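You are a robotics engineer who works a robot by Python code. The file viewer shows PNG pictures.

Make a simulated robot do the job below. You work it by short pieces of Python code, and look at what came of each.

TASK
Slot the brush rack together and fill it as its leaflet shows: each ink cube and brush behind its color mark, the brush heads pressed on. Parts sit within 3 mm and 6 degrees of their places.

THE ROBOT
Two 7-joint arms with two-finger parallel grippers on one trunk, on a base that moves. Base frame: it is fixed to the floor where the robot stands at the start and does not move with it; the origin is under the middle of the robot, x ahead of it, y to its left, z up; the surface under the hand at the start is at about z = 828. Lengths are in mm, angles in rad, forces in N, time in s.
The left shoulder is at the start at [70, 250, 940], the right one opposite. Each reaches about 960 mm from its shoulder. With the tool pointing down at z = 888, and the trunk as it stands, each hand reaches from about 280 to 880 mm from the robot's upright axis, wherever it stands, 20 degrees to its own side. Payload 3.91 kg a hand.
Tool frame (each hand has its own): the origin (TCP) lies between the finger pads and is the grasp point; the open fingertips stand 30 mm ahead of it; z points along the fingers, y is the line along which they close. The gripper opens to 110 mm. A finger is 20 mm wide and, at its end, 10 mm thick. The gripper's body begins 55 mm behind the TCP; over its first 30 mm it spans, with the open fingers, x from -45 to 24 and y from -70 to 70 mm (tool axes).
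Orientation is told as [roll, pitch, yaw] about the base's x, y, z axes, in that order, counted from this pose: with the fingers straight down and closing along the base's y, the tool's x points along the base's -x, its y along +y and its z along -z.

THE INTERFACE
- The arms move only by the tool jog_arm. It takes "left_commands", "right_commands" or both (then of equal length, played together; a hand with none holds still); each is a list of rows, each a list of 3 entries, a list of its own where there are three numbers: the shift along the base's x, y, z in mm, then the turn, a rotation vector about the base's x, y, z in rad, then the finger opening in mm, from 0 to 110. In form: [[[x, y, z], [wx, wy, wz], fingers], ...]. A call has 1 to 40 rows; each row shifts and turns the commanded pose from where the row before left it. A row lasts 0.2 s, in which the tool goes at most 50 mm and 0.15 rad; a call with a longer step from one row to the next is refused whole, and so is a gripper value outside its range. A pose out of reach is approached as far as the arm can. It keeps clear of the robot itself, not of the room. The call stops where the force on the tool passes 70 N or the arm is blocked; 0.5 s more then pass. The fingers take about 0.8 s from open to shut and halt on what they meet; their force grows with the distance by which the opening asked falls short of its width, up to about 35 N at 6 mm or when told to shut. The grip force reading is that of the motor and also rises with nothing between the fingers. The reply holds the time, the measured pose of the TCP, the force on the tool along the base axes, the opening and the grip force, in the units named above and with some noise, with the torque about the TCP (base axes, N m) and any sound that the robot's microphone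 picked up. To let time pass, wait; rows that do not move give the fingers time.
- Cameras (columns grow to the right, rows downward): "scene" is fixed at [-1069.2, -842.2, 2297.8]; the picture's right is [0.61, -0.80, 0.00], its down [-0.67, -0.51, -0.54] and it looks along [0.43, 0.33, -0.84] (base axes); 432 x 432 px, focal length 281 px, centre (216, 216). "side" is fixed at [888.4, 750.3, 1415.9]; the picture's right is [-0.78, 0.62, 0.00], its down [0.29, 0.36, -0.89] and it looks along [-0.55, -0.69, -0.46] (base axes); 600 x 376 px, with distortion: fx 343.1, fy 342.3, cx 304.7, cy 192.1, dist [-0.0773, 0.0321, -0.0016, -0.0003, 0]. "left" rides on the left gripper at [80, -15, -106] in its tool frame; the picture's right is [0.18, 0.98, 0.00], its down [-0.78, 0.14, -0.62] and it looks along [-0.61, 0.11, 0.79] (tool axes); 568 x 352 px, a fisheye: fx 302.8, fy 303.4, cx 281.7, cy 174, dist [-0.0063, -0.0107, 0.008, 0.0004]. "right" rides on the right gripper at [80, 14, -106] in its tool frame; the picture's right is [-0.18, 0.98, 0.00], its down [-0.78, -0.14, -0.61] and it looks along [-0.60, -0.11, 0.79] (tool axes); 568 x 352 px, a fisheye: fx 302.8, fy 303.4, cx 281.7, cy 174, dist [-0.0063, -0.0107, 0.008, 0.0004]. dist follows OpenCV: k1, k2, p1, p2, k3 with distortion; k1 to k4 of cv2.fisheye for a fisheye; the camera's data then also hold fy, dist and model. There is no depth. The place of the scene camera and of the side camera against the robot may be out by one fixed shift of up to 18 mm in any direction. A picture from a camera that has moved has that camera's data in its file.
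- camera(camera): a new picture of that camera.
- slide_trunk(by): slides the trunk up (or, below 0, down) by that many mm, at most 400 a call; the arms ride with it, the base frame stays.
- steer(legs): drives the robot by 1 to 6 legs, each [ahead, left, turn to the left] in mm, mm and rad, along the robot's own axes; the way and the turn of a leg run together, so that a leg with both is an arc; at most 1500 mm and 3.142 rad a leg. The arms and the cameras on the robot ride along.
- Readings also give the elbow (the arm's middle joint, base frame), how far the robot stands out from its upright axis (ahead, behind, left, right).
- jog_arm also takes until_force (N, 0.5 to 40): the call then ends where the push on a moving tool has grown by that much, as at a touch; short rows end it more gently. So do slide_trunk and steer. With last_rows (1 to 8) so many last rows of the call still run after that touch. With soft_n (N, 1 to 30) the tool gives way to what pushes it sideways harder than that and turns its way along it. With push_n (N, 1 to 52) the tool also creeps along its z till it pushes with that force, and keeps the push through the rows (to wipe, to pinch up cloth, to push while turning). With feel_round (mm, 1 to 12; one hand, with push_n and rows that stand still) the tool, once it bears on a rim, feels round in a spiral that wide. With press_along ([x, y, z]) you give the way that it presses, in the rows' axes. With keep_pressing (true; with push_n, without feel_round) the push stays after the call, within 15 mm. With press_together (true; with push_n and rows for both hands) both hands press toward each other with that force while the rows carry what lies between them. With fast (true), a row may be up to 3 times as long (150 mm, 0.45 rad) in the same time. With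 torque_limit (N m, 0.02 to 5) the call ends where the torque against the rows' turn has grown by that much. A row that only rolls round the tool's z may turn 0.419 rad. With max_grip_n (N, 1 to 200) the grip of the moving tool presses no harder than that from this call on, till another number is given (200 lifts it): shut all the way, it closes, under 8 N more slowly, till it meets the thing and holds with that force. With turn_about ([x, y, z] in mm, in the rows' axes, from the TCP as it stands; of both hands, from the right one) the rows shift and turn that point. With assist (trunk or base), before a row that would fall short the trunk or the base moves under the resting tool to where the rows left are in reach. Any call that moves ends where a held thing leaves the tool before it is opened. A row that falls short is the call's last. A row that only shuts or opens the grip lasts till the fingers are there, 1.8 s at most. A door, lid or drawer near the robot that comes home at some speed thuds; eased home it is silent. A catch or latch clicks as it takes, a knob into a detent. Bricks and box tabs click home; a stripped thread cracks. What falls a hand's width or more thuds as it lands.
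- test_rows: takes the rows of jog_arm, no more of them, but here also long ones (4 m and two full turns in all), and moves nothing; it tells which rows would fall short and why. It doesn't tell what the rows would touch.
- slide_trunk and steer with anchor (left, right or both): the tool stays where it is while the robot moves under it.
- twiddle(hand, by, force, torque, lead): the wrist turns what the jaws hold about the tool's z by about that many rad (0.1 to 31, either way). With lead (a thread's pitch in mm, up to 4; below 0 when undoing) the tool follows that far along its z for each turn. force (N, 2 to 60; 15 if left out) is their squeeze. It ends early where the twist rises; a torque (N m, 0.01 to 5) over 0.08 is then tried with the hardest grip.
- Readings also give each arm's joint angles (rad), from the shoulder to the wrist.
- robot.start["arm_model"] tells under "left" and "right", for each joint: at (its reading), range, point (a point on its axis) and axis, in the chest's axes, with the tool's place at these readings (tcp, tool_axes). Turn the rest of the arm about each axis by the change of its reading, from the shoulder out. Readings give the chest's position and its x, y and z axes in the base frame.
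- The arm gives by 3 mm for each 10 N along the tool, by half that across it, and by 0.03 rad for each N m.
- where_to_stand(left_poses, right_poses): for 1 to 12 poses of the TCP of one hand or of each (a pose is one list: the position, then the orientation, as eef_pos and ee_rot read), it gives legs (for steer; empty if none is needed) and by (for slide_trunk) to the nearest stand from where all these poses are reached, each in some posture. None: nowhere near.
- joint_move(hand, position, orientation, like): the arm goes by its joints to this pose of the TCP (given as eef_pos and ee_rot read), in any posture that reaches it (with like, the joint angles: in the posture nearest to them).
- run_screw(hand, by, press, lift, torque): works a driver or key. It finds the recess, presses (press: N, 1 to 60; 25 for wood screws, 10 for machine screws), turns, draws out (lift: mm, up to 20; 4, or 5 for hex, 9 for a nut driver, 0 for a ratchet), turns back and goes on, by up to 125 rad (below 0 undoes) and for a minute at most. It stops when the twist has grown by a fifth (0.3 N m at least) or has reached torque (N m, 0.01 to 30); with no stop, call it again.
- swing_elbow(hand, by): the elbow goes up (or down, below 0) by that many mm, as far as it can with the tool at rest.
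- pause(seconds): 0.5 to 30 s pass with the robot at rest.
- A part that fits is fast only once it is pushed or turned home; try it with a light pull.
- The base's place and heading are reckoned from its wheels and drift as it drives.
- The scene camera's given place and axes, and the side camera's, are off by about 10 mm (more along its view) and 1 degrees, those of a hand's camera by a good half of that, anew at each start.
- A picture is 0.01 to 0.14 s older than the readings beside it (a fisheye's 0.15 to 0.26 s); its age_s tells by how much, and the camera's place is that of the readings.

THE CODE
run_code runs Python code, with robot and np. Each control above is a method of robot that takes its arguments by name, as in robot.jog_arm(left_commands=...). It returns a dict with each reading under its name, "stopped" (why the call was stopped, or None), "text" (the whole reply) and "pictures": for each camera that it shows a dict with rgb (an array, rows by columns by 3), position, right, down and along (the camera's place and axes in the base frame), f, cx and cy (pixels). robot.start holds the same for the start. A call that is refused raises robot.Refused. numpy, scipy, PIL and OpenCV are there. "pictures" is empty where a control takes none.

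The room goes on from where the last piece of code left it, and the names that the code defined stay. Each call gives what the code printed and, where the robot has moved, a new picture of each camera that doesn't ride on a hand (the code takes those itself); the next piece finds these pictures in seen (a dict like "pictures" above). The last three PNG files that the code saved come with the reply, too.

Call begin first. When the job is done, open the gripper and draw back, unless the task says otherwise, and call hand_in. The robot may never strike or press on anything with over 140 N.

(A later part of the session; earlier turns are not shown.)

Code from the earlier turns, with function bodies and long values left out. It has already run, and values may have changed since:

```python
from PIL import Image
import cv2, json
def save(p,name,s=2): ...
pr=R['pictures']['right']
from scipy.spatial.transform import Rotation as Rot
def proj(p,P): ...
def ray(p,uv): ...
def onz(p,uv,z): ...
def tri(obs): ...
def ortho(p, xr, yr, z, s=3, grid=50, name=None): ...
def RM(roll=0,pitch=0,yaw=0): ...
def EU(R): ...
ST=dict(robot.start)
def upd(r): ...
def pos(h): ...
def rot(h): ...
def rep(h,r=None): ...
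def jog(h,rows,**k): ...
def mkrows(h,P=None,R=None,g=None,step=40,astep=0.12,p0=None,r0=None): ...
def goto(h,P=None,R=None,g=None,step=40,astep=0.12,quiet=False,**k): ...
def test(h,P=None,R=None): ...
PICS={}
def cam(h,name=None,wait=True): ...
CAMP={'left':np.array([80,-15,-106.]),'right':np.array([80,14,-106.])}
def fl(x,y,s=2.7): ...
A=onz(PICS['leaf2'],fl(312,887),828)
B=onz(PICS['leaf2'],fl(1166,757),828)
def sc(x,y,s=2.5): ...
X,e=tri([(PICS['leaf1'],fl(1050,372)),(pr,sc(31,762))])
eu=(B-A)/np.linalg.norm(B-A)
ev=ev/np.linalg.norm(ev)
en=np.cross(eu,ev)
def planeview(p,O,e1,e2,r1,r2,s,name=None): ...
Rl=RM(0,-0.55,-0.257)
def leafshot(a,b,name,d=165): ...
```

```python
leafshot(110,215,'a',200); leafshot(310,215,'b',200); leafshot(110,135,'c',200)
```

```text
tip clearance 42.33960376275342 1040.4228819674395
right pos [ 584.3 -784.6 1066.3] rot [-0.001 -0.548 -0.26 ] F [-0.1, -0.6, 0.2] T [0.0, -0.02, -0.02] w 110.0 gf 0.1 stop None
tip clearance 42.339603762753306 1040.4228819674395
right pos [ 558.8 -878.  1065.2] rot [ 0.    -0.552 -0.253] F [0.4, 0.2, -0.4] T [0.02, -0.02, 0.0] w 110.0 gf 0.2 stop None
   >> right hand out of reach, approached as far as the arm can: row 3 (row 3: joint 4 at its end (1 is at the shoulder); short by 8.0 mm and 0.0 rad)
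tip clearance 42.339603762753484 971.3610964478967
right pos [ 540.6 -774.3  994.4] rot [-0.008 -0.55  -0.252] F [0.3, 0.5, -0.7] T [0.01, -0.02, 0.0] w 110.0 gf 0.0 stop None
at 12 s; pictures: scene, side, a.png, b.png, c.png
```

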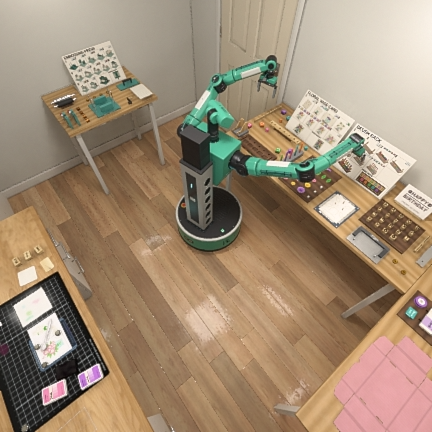

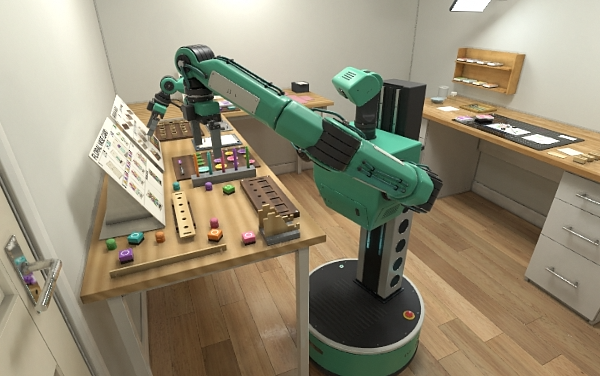

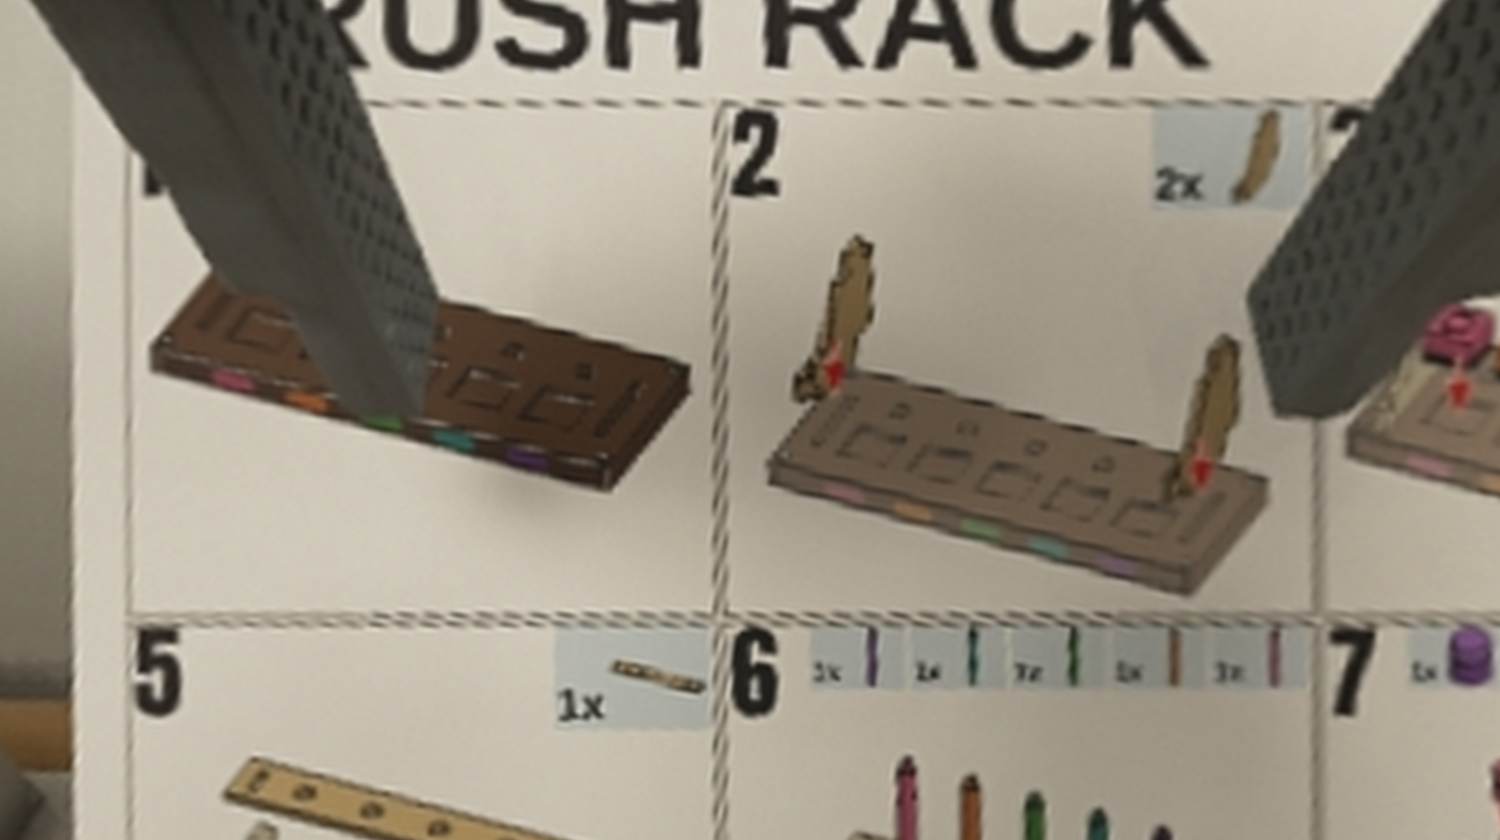

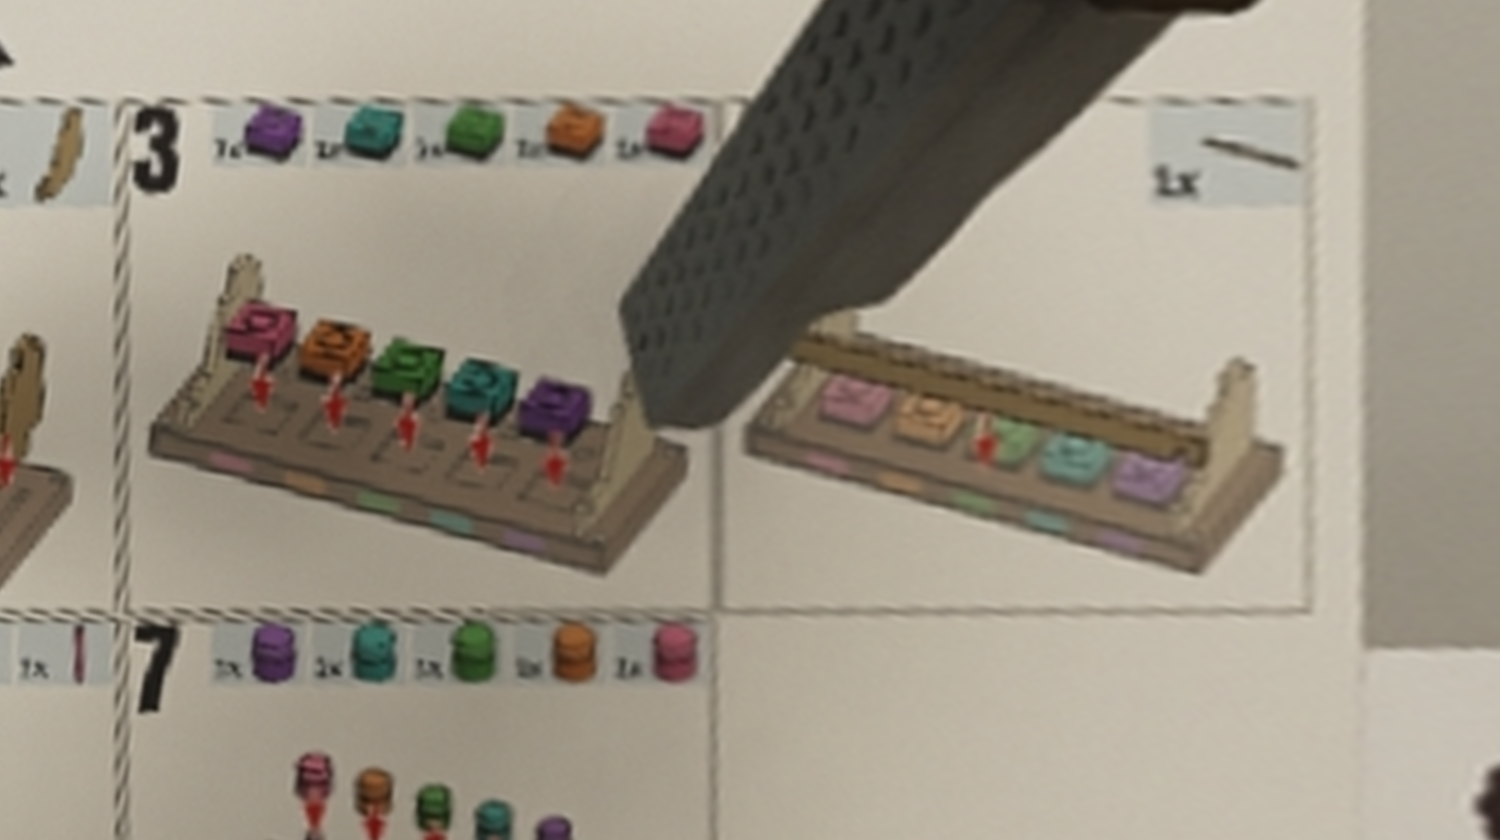

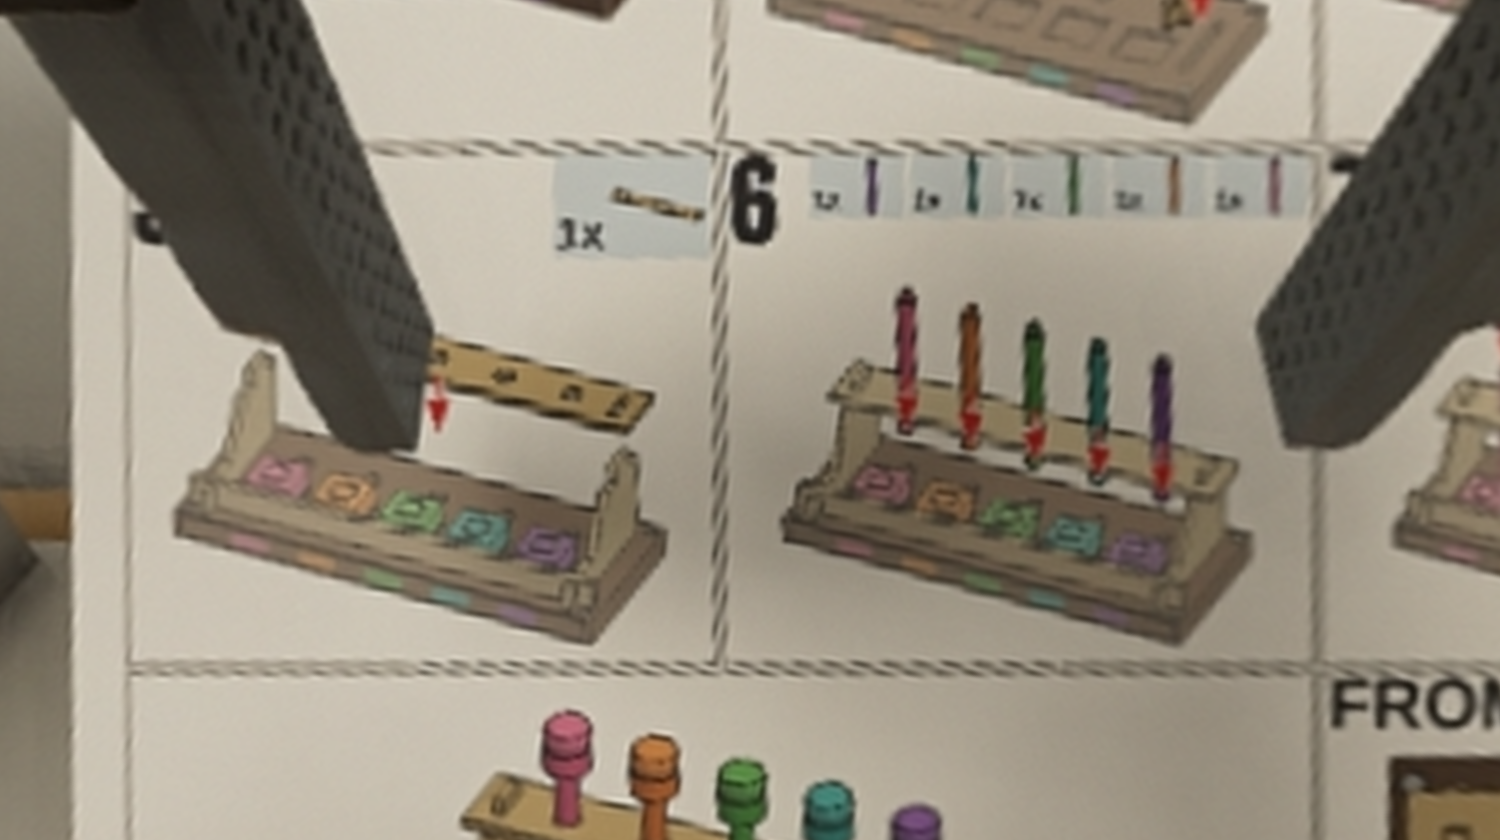

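```python
Rl=RM(0,-0.4,-0.257)
leafshot(110,75,'a',200); leafshot(270,95,'b',200)
planeview(PICS['leaf_a'],A,eu,ev,(0,220),(0,110),7,'a.png')
planeview(PICS['leaf_b'],A,eu,ev,(190,420),(0,185),6,'b.png')
```

```text
tip clearance 43.16686933467536 899.5822861941791
right pos [ 503.2 -768.9  927.5] rot [-0.001 -0.401 -0.256] F [0.0, 0.5, -0.2] T [-0.01, -0.03, 0.0] w 110.0 gf 0.1 stop None
tip clearance 43.166869334675376 916.8477325740649
right pos [ 474.3 -921.6  945.7] rot [ 0.007 -0.403 -0.262] F [0.3, -0.1, 0.1] T [0.01, 0.02, -0.01] w 110.0 gf 0.2 stop None
at 17 s; pictures: scene, side, a.png, b.png
```

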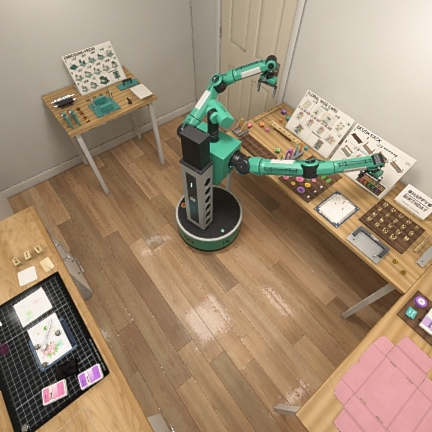

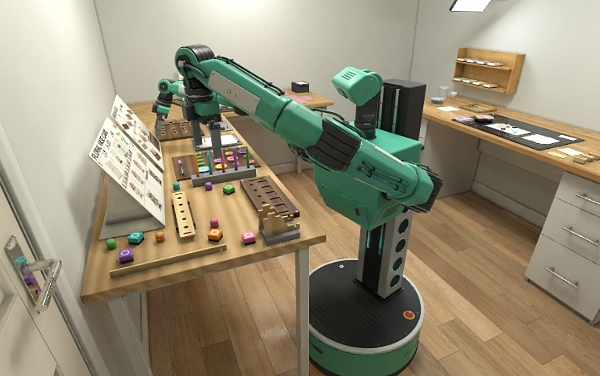

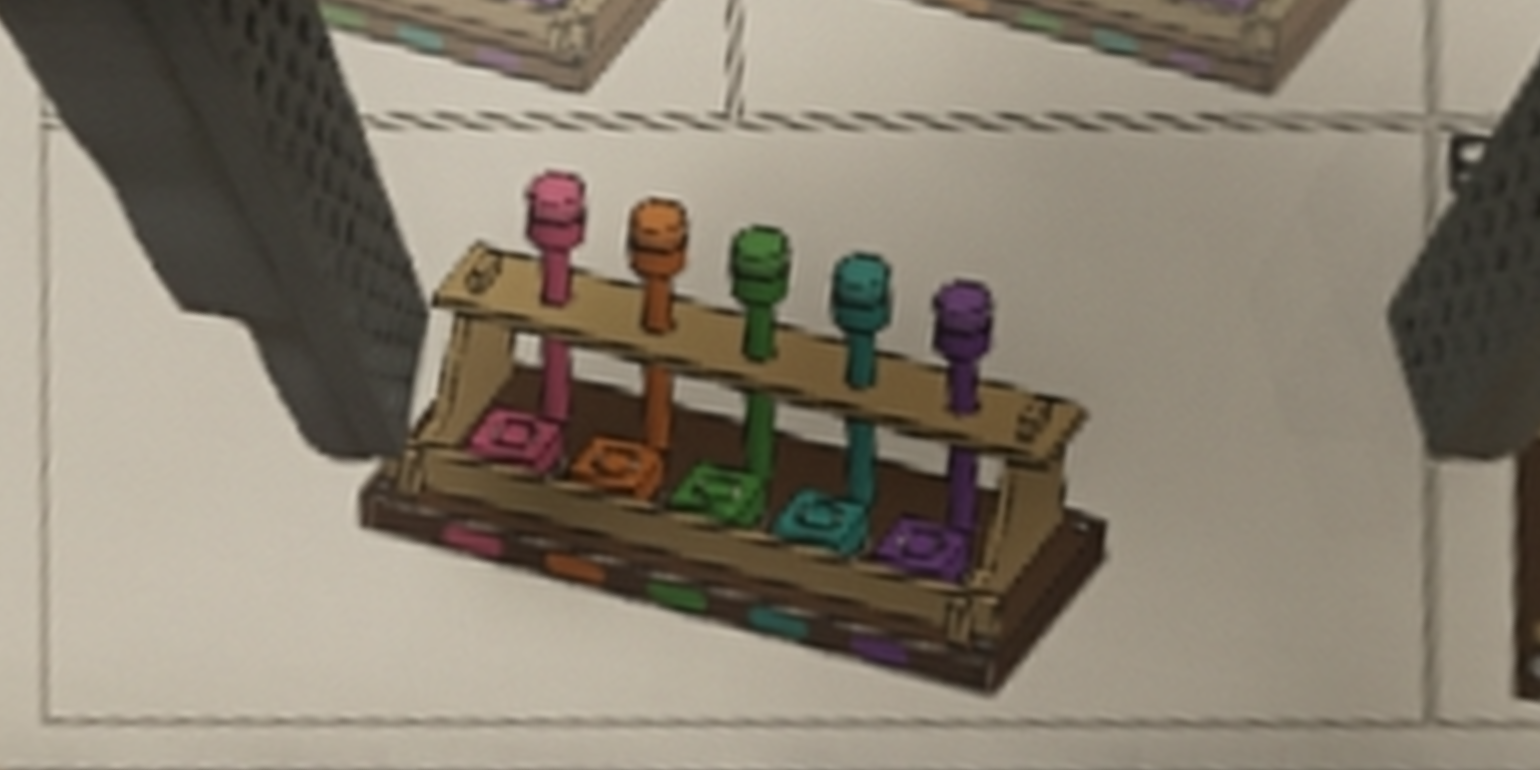

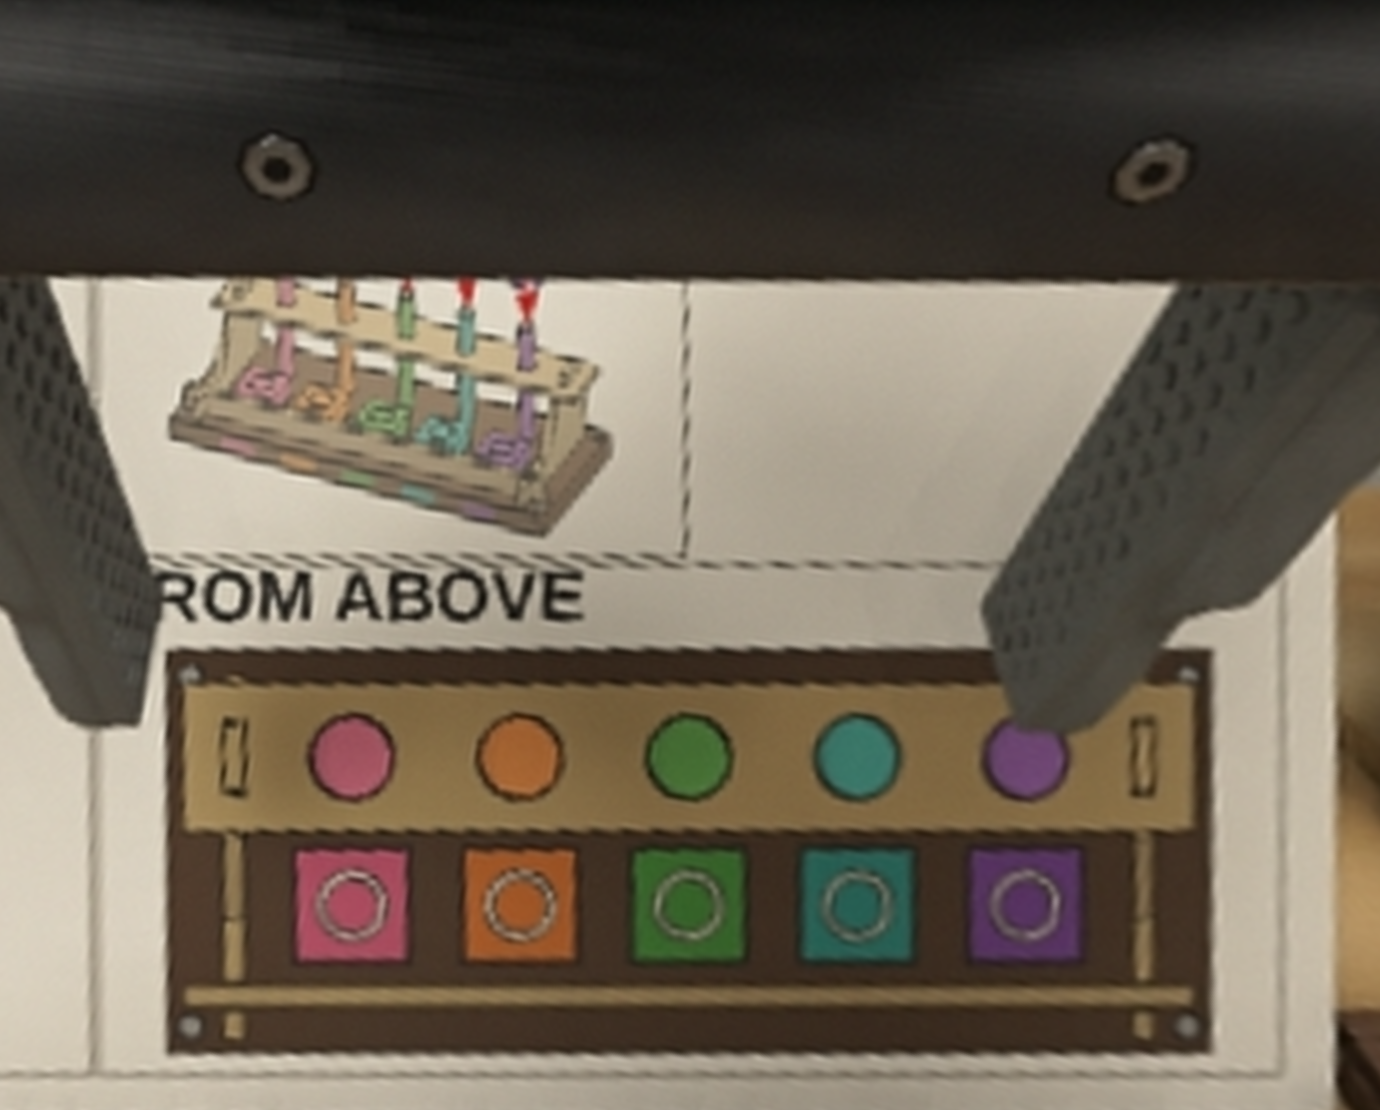

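```python
YT=-0.252
goto('right',[430,-880,1090],RM(0,-0.2,YT))
goto('left',[520,300,1130],RM(0,0,0))
goto('right',[400,-500,1100],RM(0,0.2,YT))
print(test('right',[380,-200,1050],RM(0,0.3,YT)))
for i in range(4):
    upd(robot.pause(seconds=0.5)); print(pos('right'),ST['right_ee_rot'],ST['right_force'])
print(ST['text'])
```

```text
right pos [ 430.5 -877.4 1088.4] rot [-0.004 -0.203 -0.254] F [-0.4, -1.2, 0.3] T [-0.01, 0.01, -0.01] w 110.0 gf 0.1 stop None
left pos [ 517.6  301.5 1131.1] rot [-0.001 -0.001  0.001] F [-0.3, -0.8, -0.1] T [0.01, -0.02, -0.02] w 110.3 gf 0.0 stop None
right pos [ 400.2 -503.2 1099.6] rot [ 0.003  0.204 -0.248] F [-0.2, 0.0, -0.1] T [0.0, 0.02, -0.01] w 110.0 gf 0.0 stop None
every row is in reach
[ 400.2 -503.1 1099.6] [0.003, 0.204, -0.248] [-0.8, -0.1, 0.2]
[ 400.2 -503.1 1099.6] [0.003, 0.204, -0.248] [0.0, -0.1, -0.2]
[ 400.2 -503.1 1099.6] [0.003, 0.204, -0.248] [-0.5, 0.0, -0.3]
[ 400.2 -503.1 1099.6] [0.003, 0.204, -0.248] [-0.3, 0.7, 0.0]
time_s: 27.3
left_eef_pos: [517.7, 302.0, 1130.9]
left_ee_rot: [-0.001, -0.001, 0.001]
left_force: [0.2, -0.7, 0.0]
left_mean force: [-0.2, 0.21, 0.07]
left_wrist_torque: [-0.02, 0.02, 0.02]
left_gripper_width: 110.3
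left_gripper_force: 0.1
left_joint angles: [2.517, 0.778, -1.932, 1.508, 2.208, -1.939, 0.73]
left_elbow: [251.1, 519.8, 1180.3]
right_eef_pos: [400.2, -503.1, 1099.6]
right_ee_rot: [0.003, 0.204, -0.248]
right_force: [-0.3, 0.7, 0.0]
right_mean force: [0.4, -0.72, 0.01]
right_wrist_torque: [0.01, -0.01, 0.01]
right_gripper_width: 110.0
right_gripper_force: 0.0
right_joint angles: [0.077, 2.391, 0.07, 1.59, 2.463, -1.871, 0.325]
right_elbow: [71.0, -521.6, 1236.2]
trunk travel left (down, up): [-375.0, 565.0]
robot x, y, heading: [0.8, -4.3, 0.001]
stands out: [575.0, 290.0, 600.0, 596.0]
chest position: [1.9, -1.2, 938.9]
chest axes: [[1.0, 0.0, -0.0026], [0.0, 1.0, 0.0004], [0.0026, -0.0004, 1.0]]
at 27 s; pictures: scene, side
```

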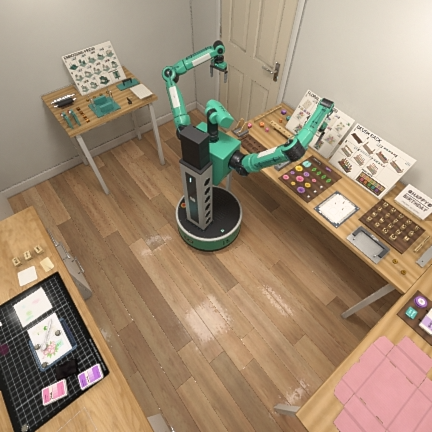

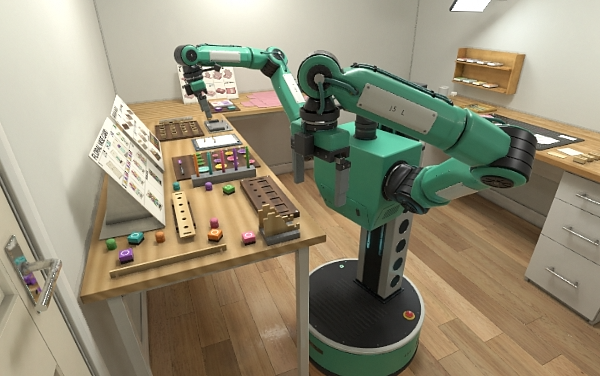

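```python
upd(robot.slide_trunk(by=200)); print(ST['chest position'])
goto('right',[380,-200,1250],RM(0,0.3,YT))
goto('right',[380,-200,1050],RM(0,0.3,YT))
print(ST['right_joint angles'],ST['right_elbow'],ST['chest position'])
p=cam('right','s1'); save(p['rgb'][::-1,::-1],'a.png',2.7)
```

```text
[3.3, -0.7, 1138.9]
right pos [ 378.3 -200.4 1255.9] rot [-0.003  0.302 -0.247] F [0.2, 0.8, 0.2] T [0.0, -0.02, -0.02] w 110.0 gf 0.1 stop None
right pos [ 379.9 -198.  1047.2] rot [-0.002  0.299 -0.256] F [-0.2, -0.2, -0.5] T [-0.01, 0.02, -0.06] w 110.0 gf 0.0 stop None
[-0.714, 2.353, 0.85, 2.239, 2.32, -1.274, 1.309] [267.4, -526.2, 1351.4] [4.1, -0.2, 1139.5]
at 35 s; pictures: scene, side, a.png
```

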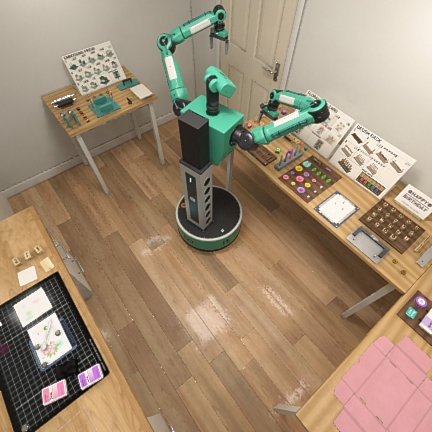

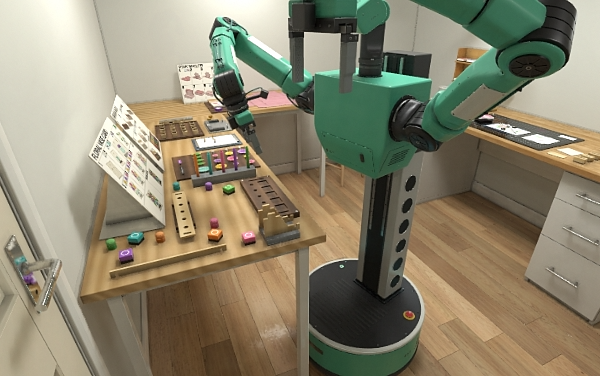

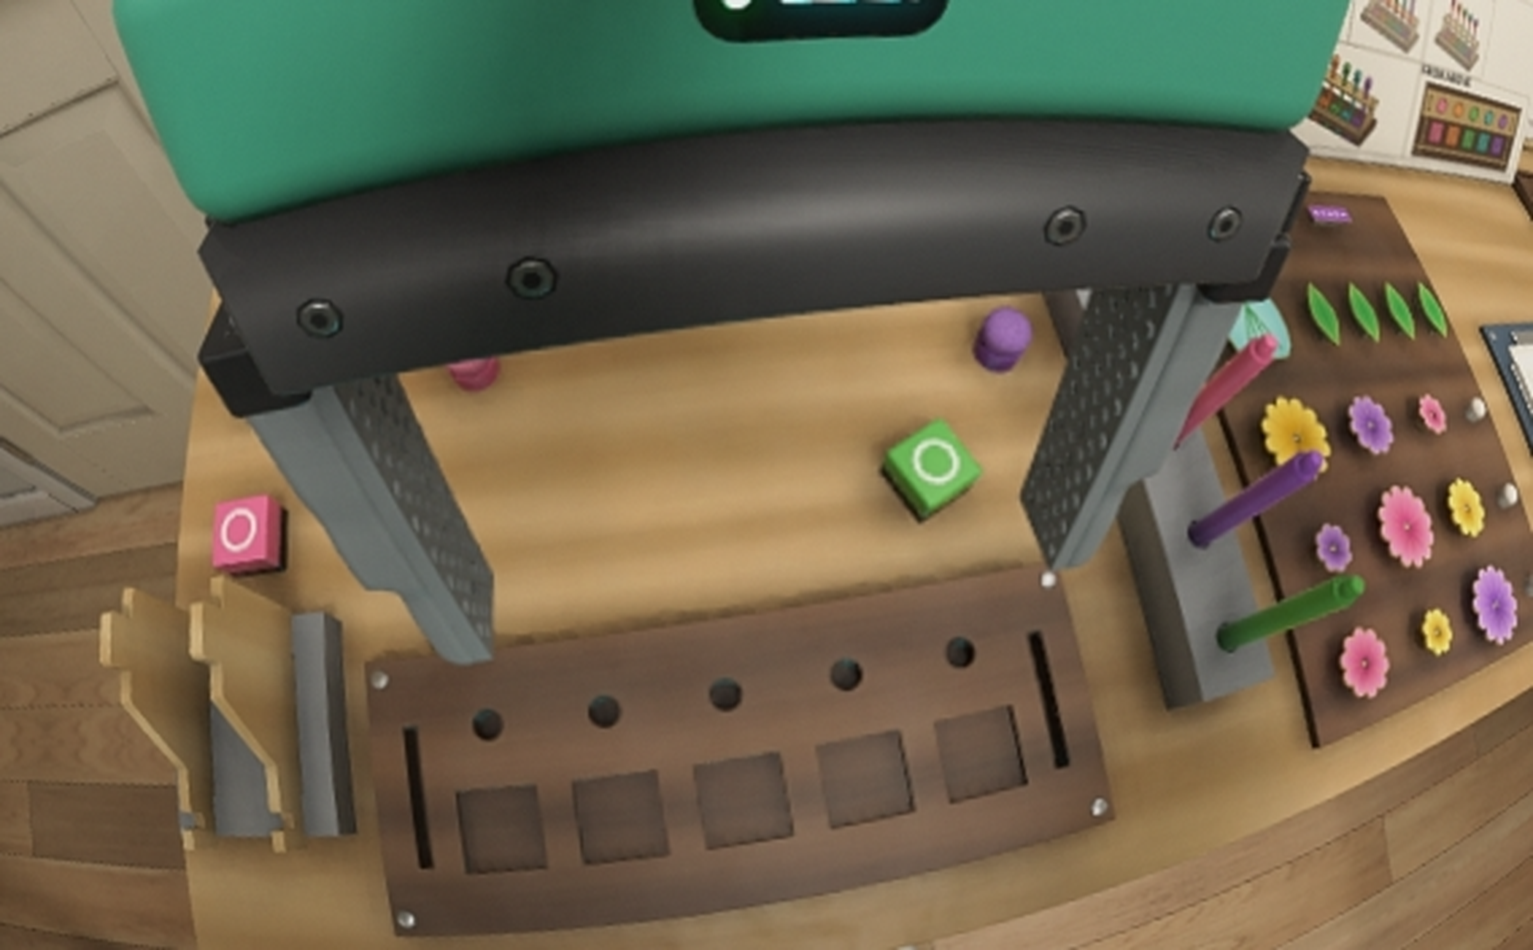

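```python
def viewpose(h,T,dist,R,ang=0.33):
    # direction in tool frame at 'ang' from tool z toward -x
    d=np.array([-np.sin(ang),-CAMP[h][1]/160*np.sin(ang)*2,np.cos(ang)]); d/=np.linalg.norm(d)
    C=np.asarray(T,float)-R@d*dist
    return C-R@CAMP[h]
BC=np.array([350,-185,845.])
views=[(YT,0.3,270),(YT+0.7,0.2,270),(YT+1.5,0.1,280),(YT+1.5,0.5,280),(YT+0.7,-0.1,290),(YT,-0.1,290),(YT-0.7,0.1,280),(YT-1.4,0.2,280),(YT-0.6,0.5,280),(YT,0.55,280),(YT,0.0,280)]
for yaw,pit,d in views:
    R=RM(0,pit,yaw); P=viewpose('right',BC,d,R)
    print(np.round(P),robot.where_to_stand(right_poses=[list(P)+list(EU(R))])['text'][:100], test('right',P,R)[:200])
```

```text
[ 386. -193.  990.] legs: []
by: 0.0 every row is in reach
[ 370. -174.  993.] legs: []
by: 0.0 every row is in reach
[ 350. -179. 1004.] legs: []
by: 0.0 every row is in reach
[ 369. -121.  989.] legs: []
by: 0.0 right hand would fall short: row 9, 10, 11, 12, 13 (row 9: joint 1, 2 at its end (1 is at the shoulder); short by 7.0 mm and 0.087 rad; another posture of the arm reaches the last pose; with assist th
[ 321. -196. 1011.] legs: []
by: -100.0 right hand would fall short: row 6, 7 (row 6: joint 4 at its end (1 is at the shoulder); short by 8.0 mm and 0.087 rad; the last pose is in reach with the trunk moved by -100.0 mm; with assist the rob
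[ 321. -175. 1011.] legs: []
by: -100.0 right hand would fall short: row 4 (row 4: joint 4 at its end (1 is at the shoulder); short by 16.0 mm and 0.087 rad; the last pose is in reach with the trunk moved by -100.0 mm; with assist the robot
[ 355. -188. 1004.] legs: []
by: 0.0 every row is in reach
[ 350. -206. 1002.] legs: []
by: 0.0 every row is in reach
[ 395. -234.  989.] legs: []
by: 0.0 every row is in reach
[ 422. -202.  986.] legs: []
by: 0.0 every row is in reach
[ 340. -181. 1003.] legs: []
by: 0.0 every row is in reach
at 35 s; pictures: scene, side
```

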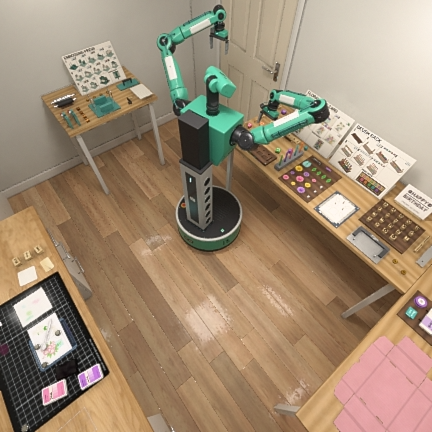

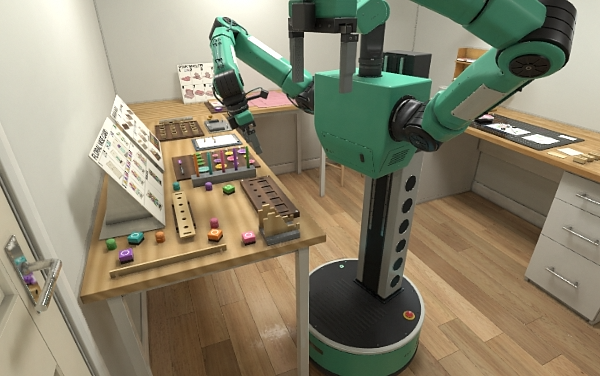

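```python
upd(robot.slide_trunk(by=220,anchor='right')); rep('right'); print(ST['chest position'],ST['right_joint angles'],ST['right_elbow'])
for yaw,pit,d in views:
    R=RM(0,pit,yaw); P=viewpose('right',BC,d,R)
    print(np.round(P), test('right',P,R)[:200])
for P in ([315,-315,900],[315,-315,1000],[385,-55,900],[430,50,900],[280,-390,950]):
    for y in (0,1.57,-1.57): print(P,y,test('right',P,RM(0,0,YT+y))[:160])
```

```text
right pos [ 379.9 -197.4 1046.8] rot [-0.002  0.299 -0.256] F [0.2, -0.9, 0.6] T [0.03, -0.01, 0.0] w 110.0 gf 0.0 stop None
[5.8, 0.3, 1358.8] [-1.154, 2.494, 0.641, 2.203, 1.852, -0.846, 1.433] [375.7, -483.4, 1478.4]
[ 386. -193.  990.] right hand would fall short: row 1, 2 (row 1: joint 1, 2 at its end (1 is at the shoulder); short by 9.0 mm and 0.0 rad; another posture of the arm reaches the last pose; with assist the robot looks f
[ 370. -174.  993.] right hand would fall short: row 2, 3, 4, 5, 6 (row 2: joint 1, 2 at its end (1 is at the shoulder); short by 8.0 mm and 0.087 rad; another posture of the arm reaches the last pose; with assist the ro
[ 350. -179. 1004.] right hand would fall short: row 4, 5, 6, 7, 8, 9, 10, 11, 12, 13 (row 4: joint 1, 2 at its end (1 is at the shoulder); short by 6.0 mm and 0.122 rad; another posture of the arm reaches the last pose;
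[ 369. -121.  989.] right hand would fall short: row 2, 3, 4, 5, 6, 7, 8, 9, 10, 11, 12, 13 (row 2: joint 1, 2 at its end (1 is at the shoulder); short by 7.0 mm and 0.105 rad; another posture of the arm reaches the last
[ 321. -196. 1011.] right hand would fall short: row 5, 6, 7 (row 5: joint 1, 2 at its end (1 is at the shoulder); short by 9.0 mm and 0.087 rad; another posture of the arm reaches the last pose; with assist the robot lo
[ 321. -175. 1011.] right hand would fall short: row 2, 3, 4 (row 2: joint 1, 2 at its end (1 is at the shoulder); short by 6.0 mm and 0.035 rad; another posture of the arm reaches the last pose; with assist the robot lo
[ 355. -188. 1004.] right hand would fall short: row 5, 6, 7 (row 5: joint 1, 2 at its end (1 is at the shoulder); short by 3.0 mm and 0.017 rad; another posture of the arm reaches the last pose; with assist the robot lo
[ 350. -206. 1002.] right hand would fall short: row 11, 12 (row 11: joint 1, 7 at its end (1 is at the shoulder); short by 5.0 mm and 0.105 rad; another posture of the arm reaches the last pose; with assist the robot lo
[ 395. -234.  989.] every row is in reach
[ 422. -202.  986.] right hand would fall short: row 1, 2, 3 (row 1: joint 1, 2 at its end (1 is at the shoulder); short by 5.0 mm and 0.017 rad; another posture of the arm reaches the last pose; with assist the robot lo
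[ 340. -181. 1003.] right hand would fall short: row 2, 3 (row 2: joint 1, 2 at its end (1 is at the shoulder); short by 16.0 mm and 0.07 rad; another posture of the arm reaches the last pose; with assist the robot looks
[315, -315, 900] 0 right hand would fall short: row 3, 4, 5 (row 3: joint 1, 2 at its end (1 is at the shoulder); short by 28.0 mm and 0.035 rad; another posture of the arm reache
[315, -315, 900] 1.57 right hand would fall short: row 6, 7, 8, 9, 10, 11, 12, 13, 14 (row 6: joint 1, 2 at its end (1 is at the shoulder); short by 15.0 mm and 0.122 rad; another po
[315, -315, 900] -1.57 right hand would fall short: row 8, 9, 10, 11, 12, 13, 14 (row 8: joint 1, 2 at its end (1 is at the shoulder); short by 7.0 mm and 0.052 rad; another posture o
[315, -315, 1000] 0 every row is in reach
[315, -315, 1000] 1.57 every row is in reach
[315, -315, 1000] -1.57 right hand would fall short: row 13, 14 (row 13: joint 1, 7 at its end (1 is at the shoulder); short by 8.0 mm and 0.105 rad; another posture of the arm reaches
[385, -55, 900] 0 right hand would fall short: row 1, 2, 3, 4, 5, 6 (row 1: joint 1, 2 at its end (1 is at the shoulder); short by 19.0 mm and 0.035 rad; another posture of the a
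[385, -55, 900] 1.57 right hand would fall short: row 2, 3, 4, 5, 6, 7, 8, 9, 10, 11, 12, 13, 14 (row 2: joint 1, 2 at its end (1 is at the shoulder); short by 16.0 mm and 0.122 rad
[385, -55, 900] -1.57 right hand would fall short: row 2, 3, 4, 5, 6, 7, 8, 9, 10, 11, 12, 13, 14 (row 2: joint 1, 2 at its end (1 is at the shoulder); short by 11.0 mm and 0.07 rad;
[430, 50, 900] 0 right hand would fall short: row 1, 2, 3, 4, 5, 6, 7, 8 (row 1: joint 1, 2 at its end (1 is at the shoulder); short by 21.0 mm and 0.017 rad; another posture of
[430, 50, 900] 1.57 right hand would fall short: row 1, 2, 3, 4, 5, 6, 7, 8, 9, 10, 11, 12, 13, 14 (row 1: joint 1, 2 at its end (1 is at the shoulder); short by 7.0 mm and 0.035 r
[430, 50, 900] -1.57 right hand would fall short: row 1, 2, 3, 4, 5, 6, 7, 8, 9, 10, 11, 12, 13, 14 (row 1: joint 1, 2 at its end (1 is at the shoulder); short by 4.0 mm and 0.017 r
[280, -390, 950] 0 every row is in reach
[280, -390, 950] 1.57 every row is in reach
[280, -390, 950] -1.57 every row is in reach
at 39 s; pictures: scene, side
```

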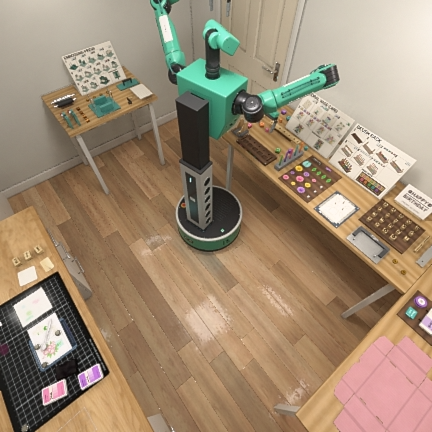

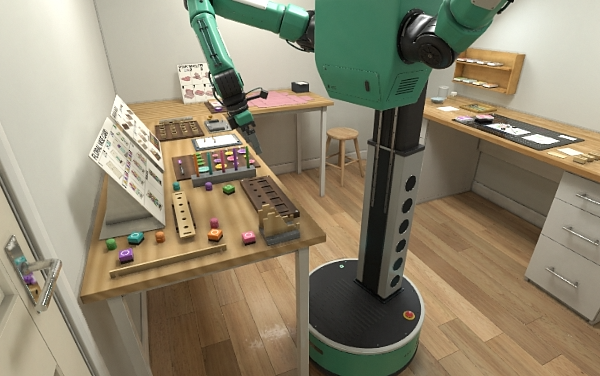

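```python
upd(robot.slide_trunk(by=-260,anchor='right')); rep('right'); print(ST['chest position'],ST['right_joint angles'],ST['right_elbow'])
from scipy.optimize import least_squares
AM=robot.start['arm_model']
def rodr(a,t):
    K=np.array([[0,-a[2],a[1]],[a[2],0,-a[0]],[-a[1],a[0],0]]); return np.eye(3)+np.sin(t)*K+(1-np.cos(t))*K@K
def fk(h,q,jac=False):
    m=AM[h]; R=np.eye(3); t=np.zeros(3); pts=[];axs=[]
    for i in range(7):
        a=np.array(m['axis'][i]); a=a/np.linalg.norm(a); p=np.array(m['point'][i])
        pts.append(R@p+t); axs.append(R@a)
        Ri=rodr(a,q[i]-m['at'][i]); t=t+R@(p-Ri@p); R=R@Ri
    P=R@np.array(m['tcp'])+t; Rt=R@np.array(m['tool_axes']).T
    if jac:
        J=np.array([np.r_[np.cross(a,P-p),a*200] for a,p in zip(axs,pts)]).T
        return P,Rt,pts,J
    return P,Rt,pts
P,Rt,pts=fk('right',ST['right_joint angles']); print(P+ST['chest position'],EU(Rt),pts[3]+ST['chest position'])
def ik(h,P,R,q0,it=60):
    rg=np.array(AM[h]['range']); q=np.array(q0,float)
    for i in range(it):
        p,r,pts,J=fk(h,q,True)
        e=np.r_[P-p,200*Rot.from_matrix(R@r.T).as_rotvec()]
        Ji=J.T@np.linalg.inv(J@J.T+25*np.eye(6))
        lo=q-rg[:,0]; hi=rg[:,1]-q
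        g=0.15*(np.exp(-lo/0.3)-np.exp(-hi/0.3))*(1 if i<it-8 else 0)
        dq=Ji@e+(np.eye(7)-Ji@J)@g
        dq*=min(1,0.4/max(np.abs(dq).max(),1e-9)); q=np.clip(q+dq,rg[:,0],rg[:,1])
    p,r,pts=fk(h,q); err=np.linalg.norm(np.r_[P-p,200*Rot.from_matrix(R@r.T).as_rotvec()])
    return q,err,min((q-rg[:,0]).min(),(rg[:,1]-q).min()),pts[3]
keys=[([315,-315,900],0),([385,-55,900],0),([430,50,900],0),([300,-290,880],1.57),([360,-90,880],1.57),([310,-195,900],1.57),([280,-390,1000],0),([350,-290,1020],1.57),([630,-260,880],1.57),([735,-40,880],0)]
import time; t0=time.time()
for (bx,by,bh) in [(0,0,0),(0,0,-0.25),(-60,0,-0.25),(-60,60,-0.25)]:
  for tz in (1000,1100,1200):
    Rb=Rot.from_euler('z',bh).as_matrix()
    out=[]
    for q0 in ([-0.3,2.2,0.6,2.0,2.3,-1.5,1],[1.8,0.7,-1.6,2,1.8,-1.5,1]):
        ms=[]
        for P,y in keys:
            q,e,m,el=ik('right',Rb.T@(np.array(P)-[bx,by,tz]),Rb.T@RM(0,0,YT+y),q0,40)
            ms.append(round(m,2) if e<2 else -1)
        out.append(ms)
    print(bx,by,bh,tz,[float(x) for x in out[0]],[float(x) for x in out[1]])
print(time.time()-t0)
```

```text
right pos [ 379.7 -197.2 1047.9] rot [-0.001  0.297 -0.256] F [0.7, 0.3, 0.0] T [0.01, 0.03, 0.02] w 110.0 gf 0.1 stop None
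[2.7, -0.8, 1100.3] [-0.663, 2.34, 0.906, 2.203, 2.391, -1.367, 1.306] [257.8, -525.5, 1320.2]
[ 376.43142834 -196.33053599 1050.57738667] [-0.00358388  0.29334081 -0.25826603] [ 257.26657037 -524.92979387 1323.10881616]
0 0 0 1000 [-1.0, -1.0, -1.0, -1.0, -1.0, -1.0, -1.0, 0.22, 0.07, -1.0] [-1.0, 0.3, 0.59, -1.0, 0.18, -1.0, -1.0, 0.17, 0.44, 0.44]
0 0 0 1100 [-1.0, -1.0, -1.0, -1.0, -1.0, -1.0, -1.0, 0.08, 0.03, -1.0] [-1.0, 0.27, 0.58, -1.0, 0.16, -1.0, -1.0, 0.08, 0.56, 0.54]
0 0 0 1200 [0.01, -1.0, -1.0, -1.0, -1.0, -1.0, -1.0, 0.02, -1.0, -1.0] [0.01, 0.32, 0.6, -1.0, 0.23, -1.0, -1.0, 0.02, 0.68, 0.53]
0 0 -0.25 1000 [0.15, -1.0, -1.0, 0.08, -1.0, 0.02, 0.24, 0.22, -1.0, -1.0] [0.15, 0.48, 0.36, 0.08, 0.35, 0.13, 0.19, 0.31, 0.46, 0.03]
0 0 -0.25 1100 [0.11, -1.0, -1.0, 0.06, -1.0, -1.0, 0.12, 0.21, -1.0, -1.0] [0.11, 0.45, 0.34, 0.06, 0.34, 0.1, 0.12, 0.25, 0.56, 0.05]
0 0 -0.25 1200 [0.09, -1.0, -1.0, 0.01, -1.0, -1.0, 0.08, 0.15, -1.0, -1.0] [0.16, 0.5, 0.34, 0.14, 0.4, 0.15, 0.08, 0.2, 0.66, -1.0]
-60 0 -0.25 1000 [0.21, -1.0, -1.0, 0.18, -1.0, -1.0, 0.38, 0.13, -1.0, -1.0] [0.31, 0.57, 0.33, 0.25, 0.52, 0.3, 0.24, 0.33, 0.43, -1.0]
-60 0 -0.25 1100 [0.16, -1.0, -1.0, 0.11, -1.0, -1.0, 0.27, 0.13, -1.0, -1.0] [0.28, 0.6, 0.32, 0.23, 0.51, 0.27, 0.27, 0.42, 0.53, -1.0]
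-60 0 -0.25 1200 [0.05, -1.0, -1.0, 0.0, -1.0, -1.0, 0.24, 0.08, -1.0, -1.0] [0.33, 0.59, 0.31, 0.3, 0.57, 0.32, 0.24, 0.38, 0.63, -1.0]
-60 60 -0.25 1000 [0.31, -1.0, -1.0, 0.28, -1.0, 0.1, 0.45, 0.22, -1.0, -1.0] [0.35, 0.56, 0.47, 0.28, 0.46, 0.29, 0.18, 0.28, 0.42, -1.0]
-60 60 -0.25 1100 [0.27, -1.0, -1.0, 0.23, -1.0, 0.04, 0.35, 0.23, -1.0, -1.0] [0.32, 0.56, 0.46, 0.26, 0.45, 0.25, 0.32, 0.39, 0.53, -1.0]
-60 60 -0.25 1200 [0.12, -1.0, -1.0, 0.06, -1.0, -1.0, 0.32, 0.19, -1.0, -1.0] [0.37, 0.6, 0.45, 0.33, 0.51, 0.3, 0.32, 0.41, 0.64, -1.0]
17.002684593200684
at 43 s; pictures: scene, side
```

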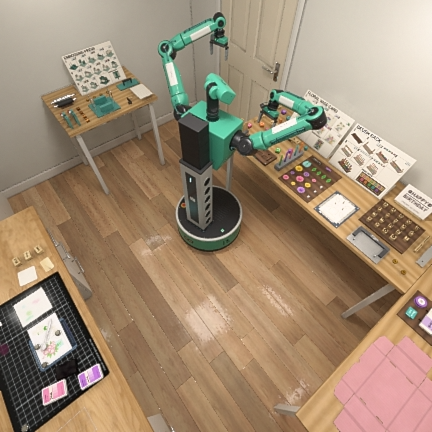

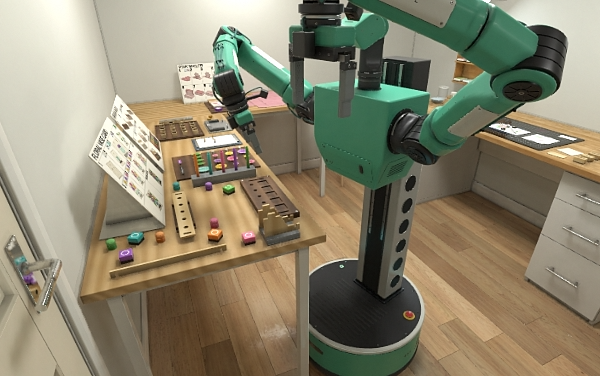

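```python
goto('right',[450,-330,1260],RM(0,0,YT))
upd(robot.steer(legs=[[-60,30,0],[0,0,-0.25]])); print(ST['robot x, y, heading'],ST['stopped']); rep('right'); rep('left')
def toch(P,R):
    Rc=np.array(ST['chest axes']).T
    return Rc.T@(np.asarray(P,float)-ST['chest position']),Rc.T@R
print(ST['chest axes'])
Pg=np.array([400,-330,1250.]); Rg=RM(0,0.1,YT)
q,e,m,el=ik('right',*toch(Pg,Rg),[1.8,0.7,-1.6,2,1.8,-1.5,1]); print(q,e,m,el,ST['right_joint angles'])
q0=np.array(ST['right_joint angles'])
for s in np.linspace(0,1,7):
    p_,r_,pts=fk('right',q0+(q-q0)*s); Rc=np.array(ST['chest axes']).T
    print(np.round(Rc@p_+ST['chest position']),np.round(Rc@pts[3]+ST['chest position']))
```

```text
right pos [ 450.5 -330.8 1258. ] rot [-0.002 -0.002 -0.256] F [-0.1, 0.4, -0.3] T [0.02, -0.03, 0.0] w 110.0 gf 0.1 stop None
[-60.0, 26.3, -0.253] None
right pos [ 293.4 -402.7 1258.7] rot [ 0.004  0.002 -0.51 ] F [0.4, 0.4, 0.2] T [-0.01, 0.0, 0.0] w 110.0 gf 0.0 stop None
left pos [ 520.   193.1 1290.7] rot [-0.002  0.    -0.253] F [-0.6, -0.2, 0.3] T [0.01, 0.01, 0.02] w 110.3 gf 0.0 stop None
[[0.9678, -0.2516, -0.0032], [0.2516, 0.9678, 0.0004], [0.0029, -0.0012, 1.0]]
[ 2.40936161  0.66263521 -1.91778773  1.50426375  2.27680611 -1.8821673
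  0.82248103] 9.722329505131557e-14 0.12496270317237346 [ 290.40496519 -478.87186394  240.77727591] [-0.363, 2.234, 0.946, 1.766, 2.3, -1.84, 0.988]
[ 291. -399. 1261.] [ -30. -548. 1338.]
[ 214. -527. 1253.] [-143. -581. 1266.]
[ 193. -583. 1186.] [-164. -608. 1158.]
[ 254. -560. 1134.] [ -95. -625. 1085.]
[ 339. -475. 1139.] [  16. -622. 1098.]
[ 391. -380. 1185.] [ 101. -585. 1197.]
[ 400. -330. 1250.] [ 106. -507. 1339.]
at 48 s; pictures: scene, side
```

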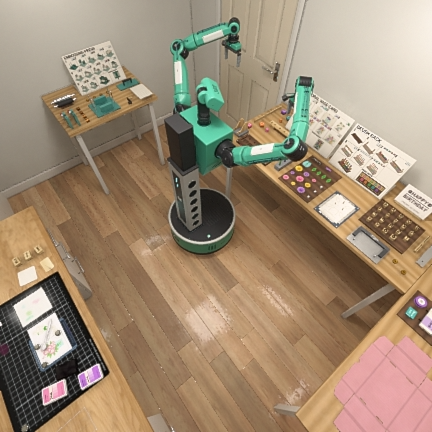

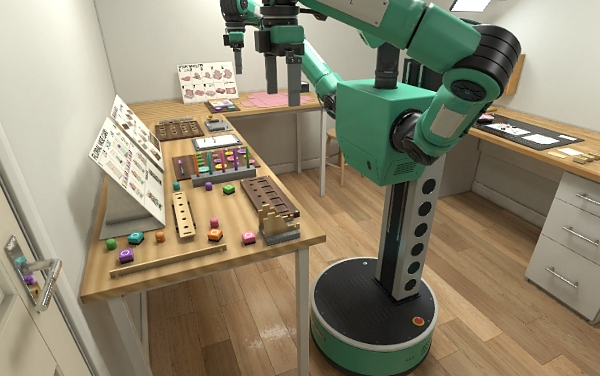

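```python
try:
    upd(robot.joint_move(hand='right',position=list(Pg),orientation=list(EU(Rg)),like=[float(x) for x in q]))
except robot.Refused as ex: print(ex)
rep('right'); print(ST['right_joint angles'],ST['chest position'])
BC=np.array([350,-185,845.])
for yaw,pit,d in views:
    R=RM(0,pit,yaw); P=viewpose('right',BC,d,R)
    print(np.round(P), test('right',P,R)[:200])
```

```text
it found no way there; nothing moved
right pos [ 293.4 -402.7 1258.7] rot [ 0.004  0.002 -0.51 ] F [0.4, 0.4, 0.2] T [-0.01, 0.0, 0.0] w 110.0 gf 0.0 stop None
[-0.363, 2.234, 0.946, 1.766, 2.3, -1.84, 0.988] [-55.2, 29.6, 1099.1]
[ 386. -193.  990.] right hand would fall short: row 9 (row 9: joint 1, 2 at its end (1 is at the shoulder); short by 21.0 mm and 0.017 rad; another posture of the arm reaches the last pose; with assist the robot looks f
[ 370. -174.  993.] right hand would fall short: row 9 (row 9: joint 1, 2 at its end (1 is at the shoulder); short by 42.0 mm and 0.105 rad; another posture of the arm reaches the last pose; with assist the robot looks f
[ 350. -179. 1004.] right hand would fall short: row 15 (row 15: joint 1, 2 at its end (1 is at the shoulder); short by 13.0 mm and 0.07 rad; another posture of the arm reaches the last pose; with assist the robot looks 
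[ 369. -121.  989.] right hand would fall short: row 10, 11, 12, 13, 14, 15, 16 (row 10: joint 1, 2 at its end (1 is at the shoulder); short by 4.0 mm and 0.017 rad; another posture of the arm reaches the last pose; with
[ 321. -196. 1011.] every row is in reach
[ 321. -175. 1011.] every row is in reach
[ 355. -188. 1004.] every row is in reach
[ 350. -206. 1002.] every row is in reach
[ 395. -234.  989.] every row is in reach
[ 422. -202.  986.] right hand would fall short: row 9, 10 (row 9: joint 1, 2 at its end (1 is at the shoulder); short by 29.0 mm and 0.052 rad; another posture of the arm reaches the last pose; with assist the robot loo
[ 340. -181. 1003.] every row is in reach
at 48 s; pictures: scene, side
```

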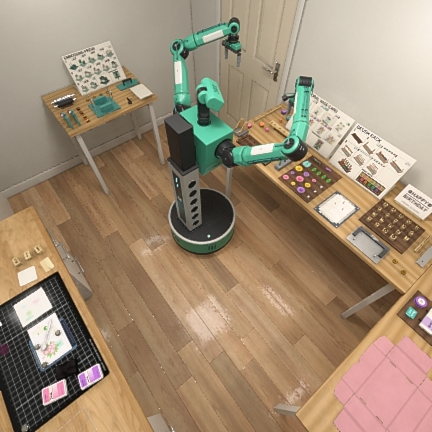

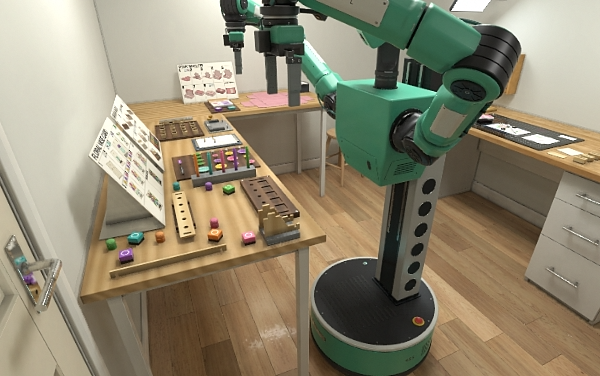

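```python
def tow(h,qq):
    p_,r_,pts=fk(h,qq); Rc=np.array(ST['chest axes']).T
    return Rc@p_+ST['chest position'],Rc@r_
for s in (0.33,0.6,1.0):
    qq=q0+(q-q0)*s; P,R=tow('right',qq)
    try:
        upd(robot.joint_move(hand='right',position=[float(x) for x in P],orientation=[float(x) for x in EU(R)],like=[float(x) for x in qq]))
    except robot.Refused as ex: print(ex); break
    rep('right'); print(ST['right_joint angles'],np.round(qq,2))
```

```text
right pos [ 192.3 -583.2 1187.2] rot [ 0.5    0.173 -0.81 ] F [0.8, 0.1, 0.1] T [-0.02, 0.0, 0.0] w 110.0 gf 0.1 stop None
[0.525, 1.873, -0.115, 1.689, 2.405, -1.735, 0.822] [ 0.55  1.72  0.    1.68  2.29 -1.85  0.93]
right pos [ 305.1 -512.7 1129.6] rot [ 0.707  0.277 -0.439] F [0.6, 0.1, -1.8] T [0.11, -0.03, 0.03] w 110.0 gf 0.1 stop None
[1.428, 1.328, -0.941, 1.623, 2.327, -1.822, 0.862] [ 1.3   1.29 -0.77  1.61  2.29 -1.87  0.89]
right pos [ 399.5 -330.9 1251.1] rot [ 0.     0.102 -0.246] F [-0.4, -0.4, -0.4] T [0.01, 0.02, 0.05] w 110.0 gf 0.0 stop None
[2.36, 0.682, -1.836, 1.522, 2.244, -1.913, 0.86] [ 2.41  0.66 -1.92  1.5   2.28 -1.88  0.82]
at 58 s; pictures: scene, side
```

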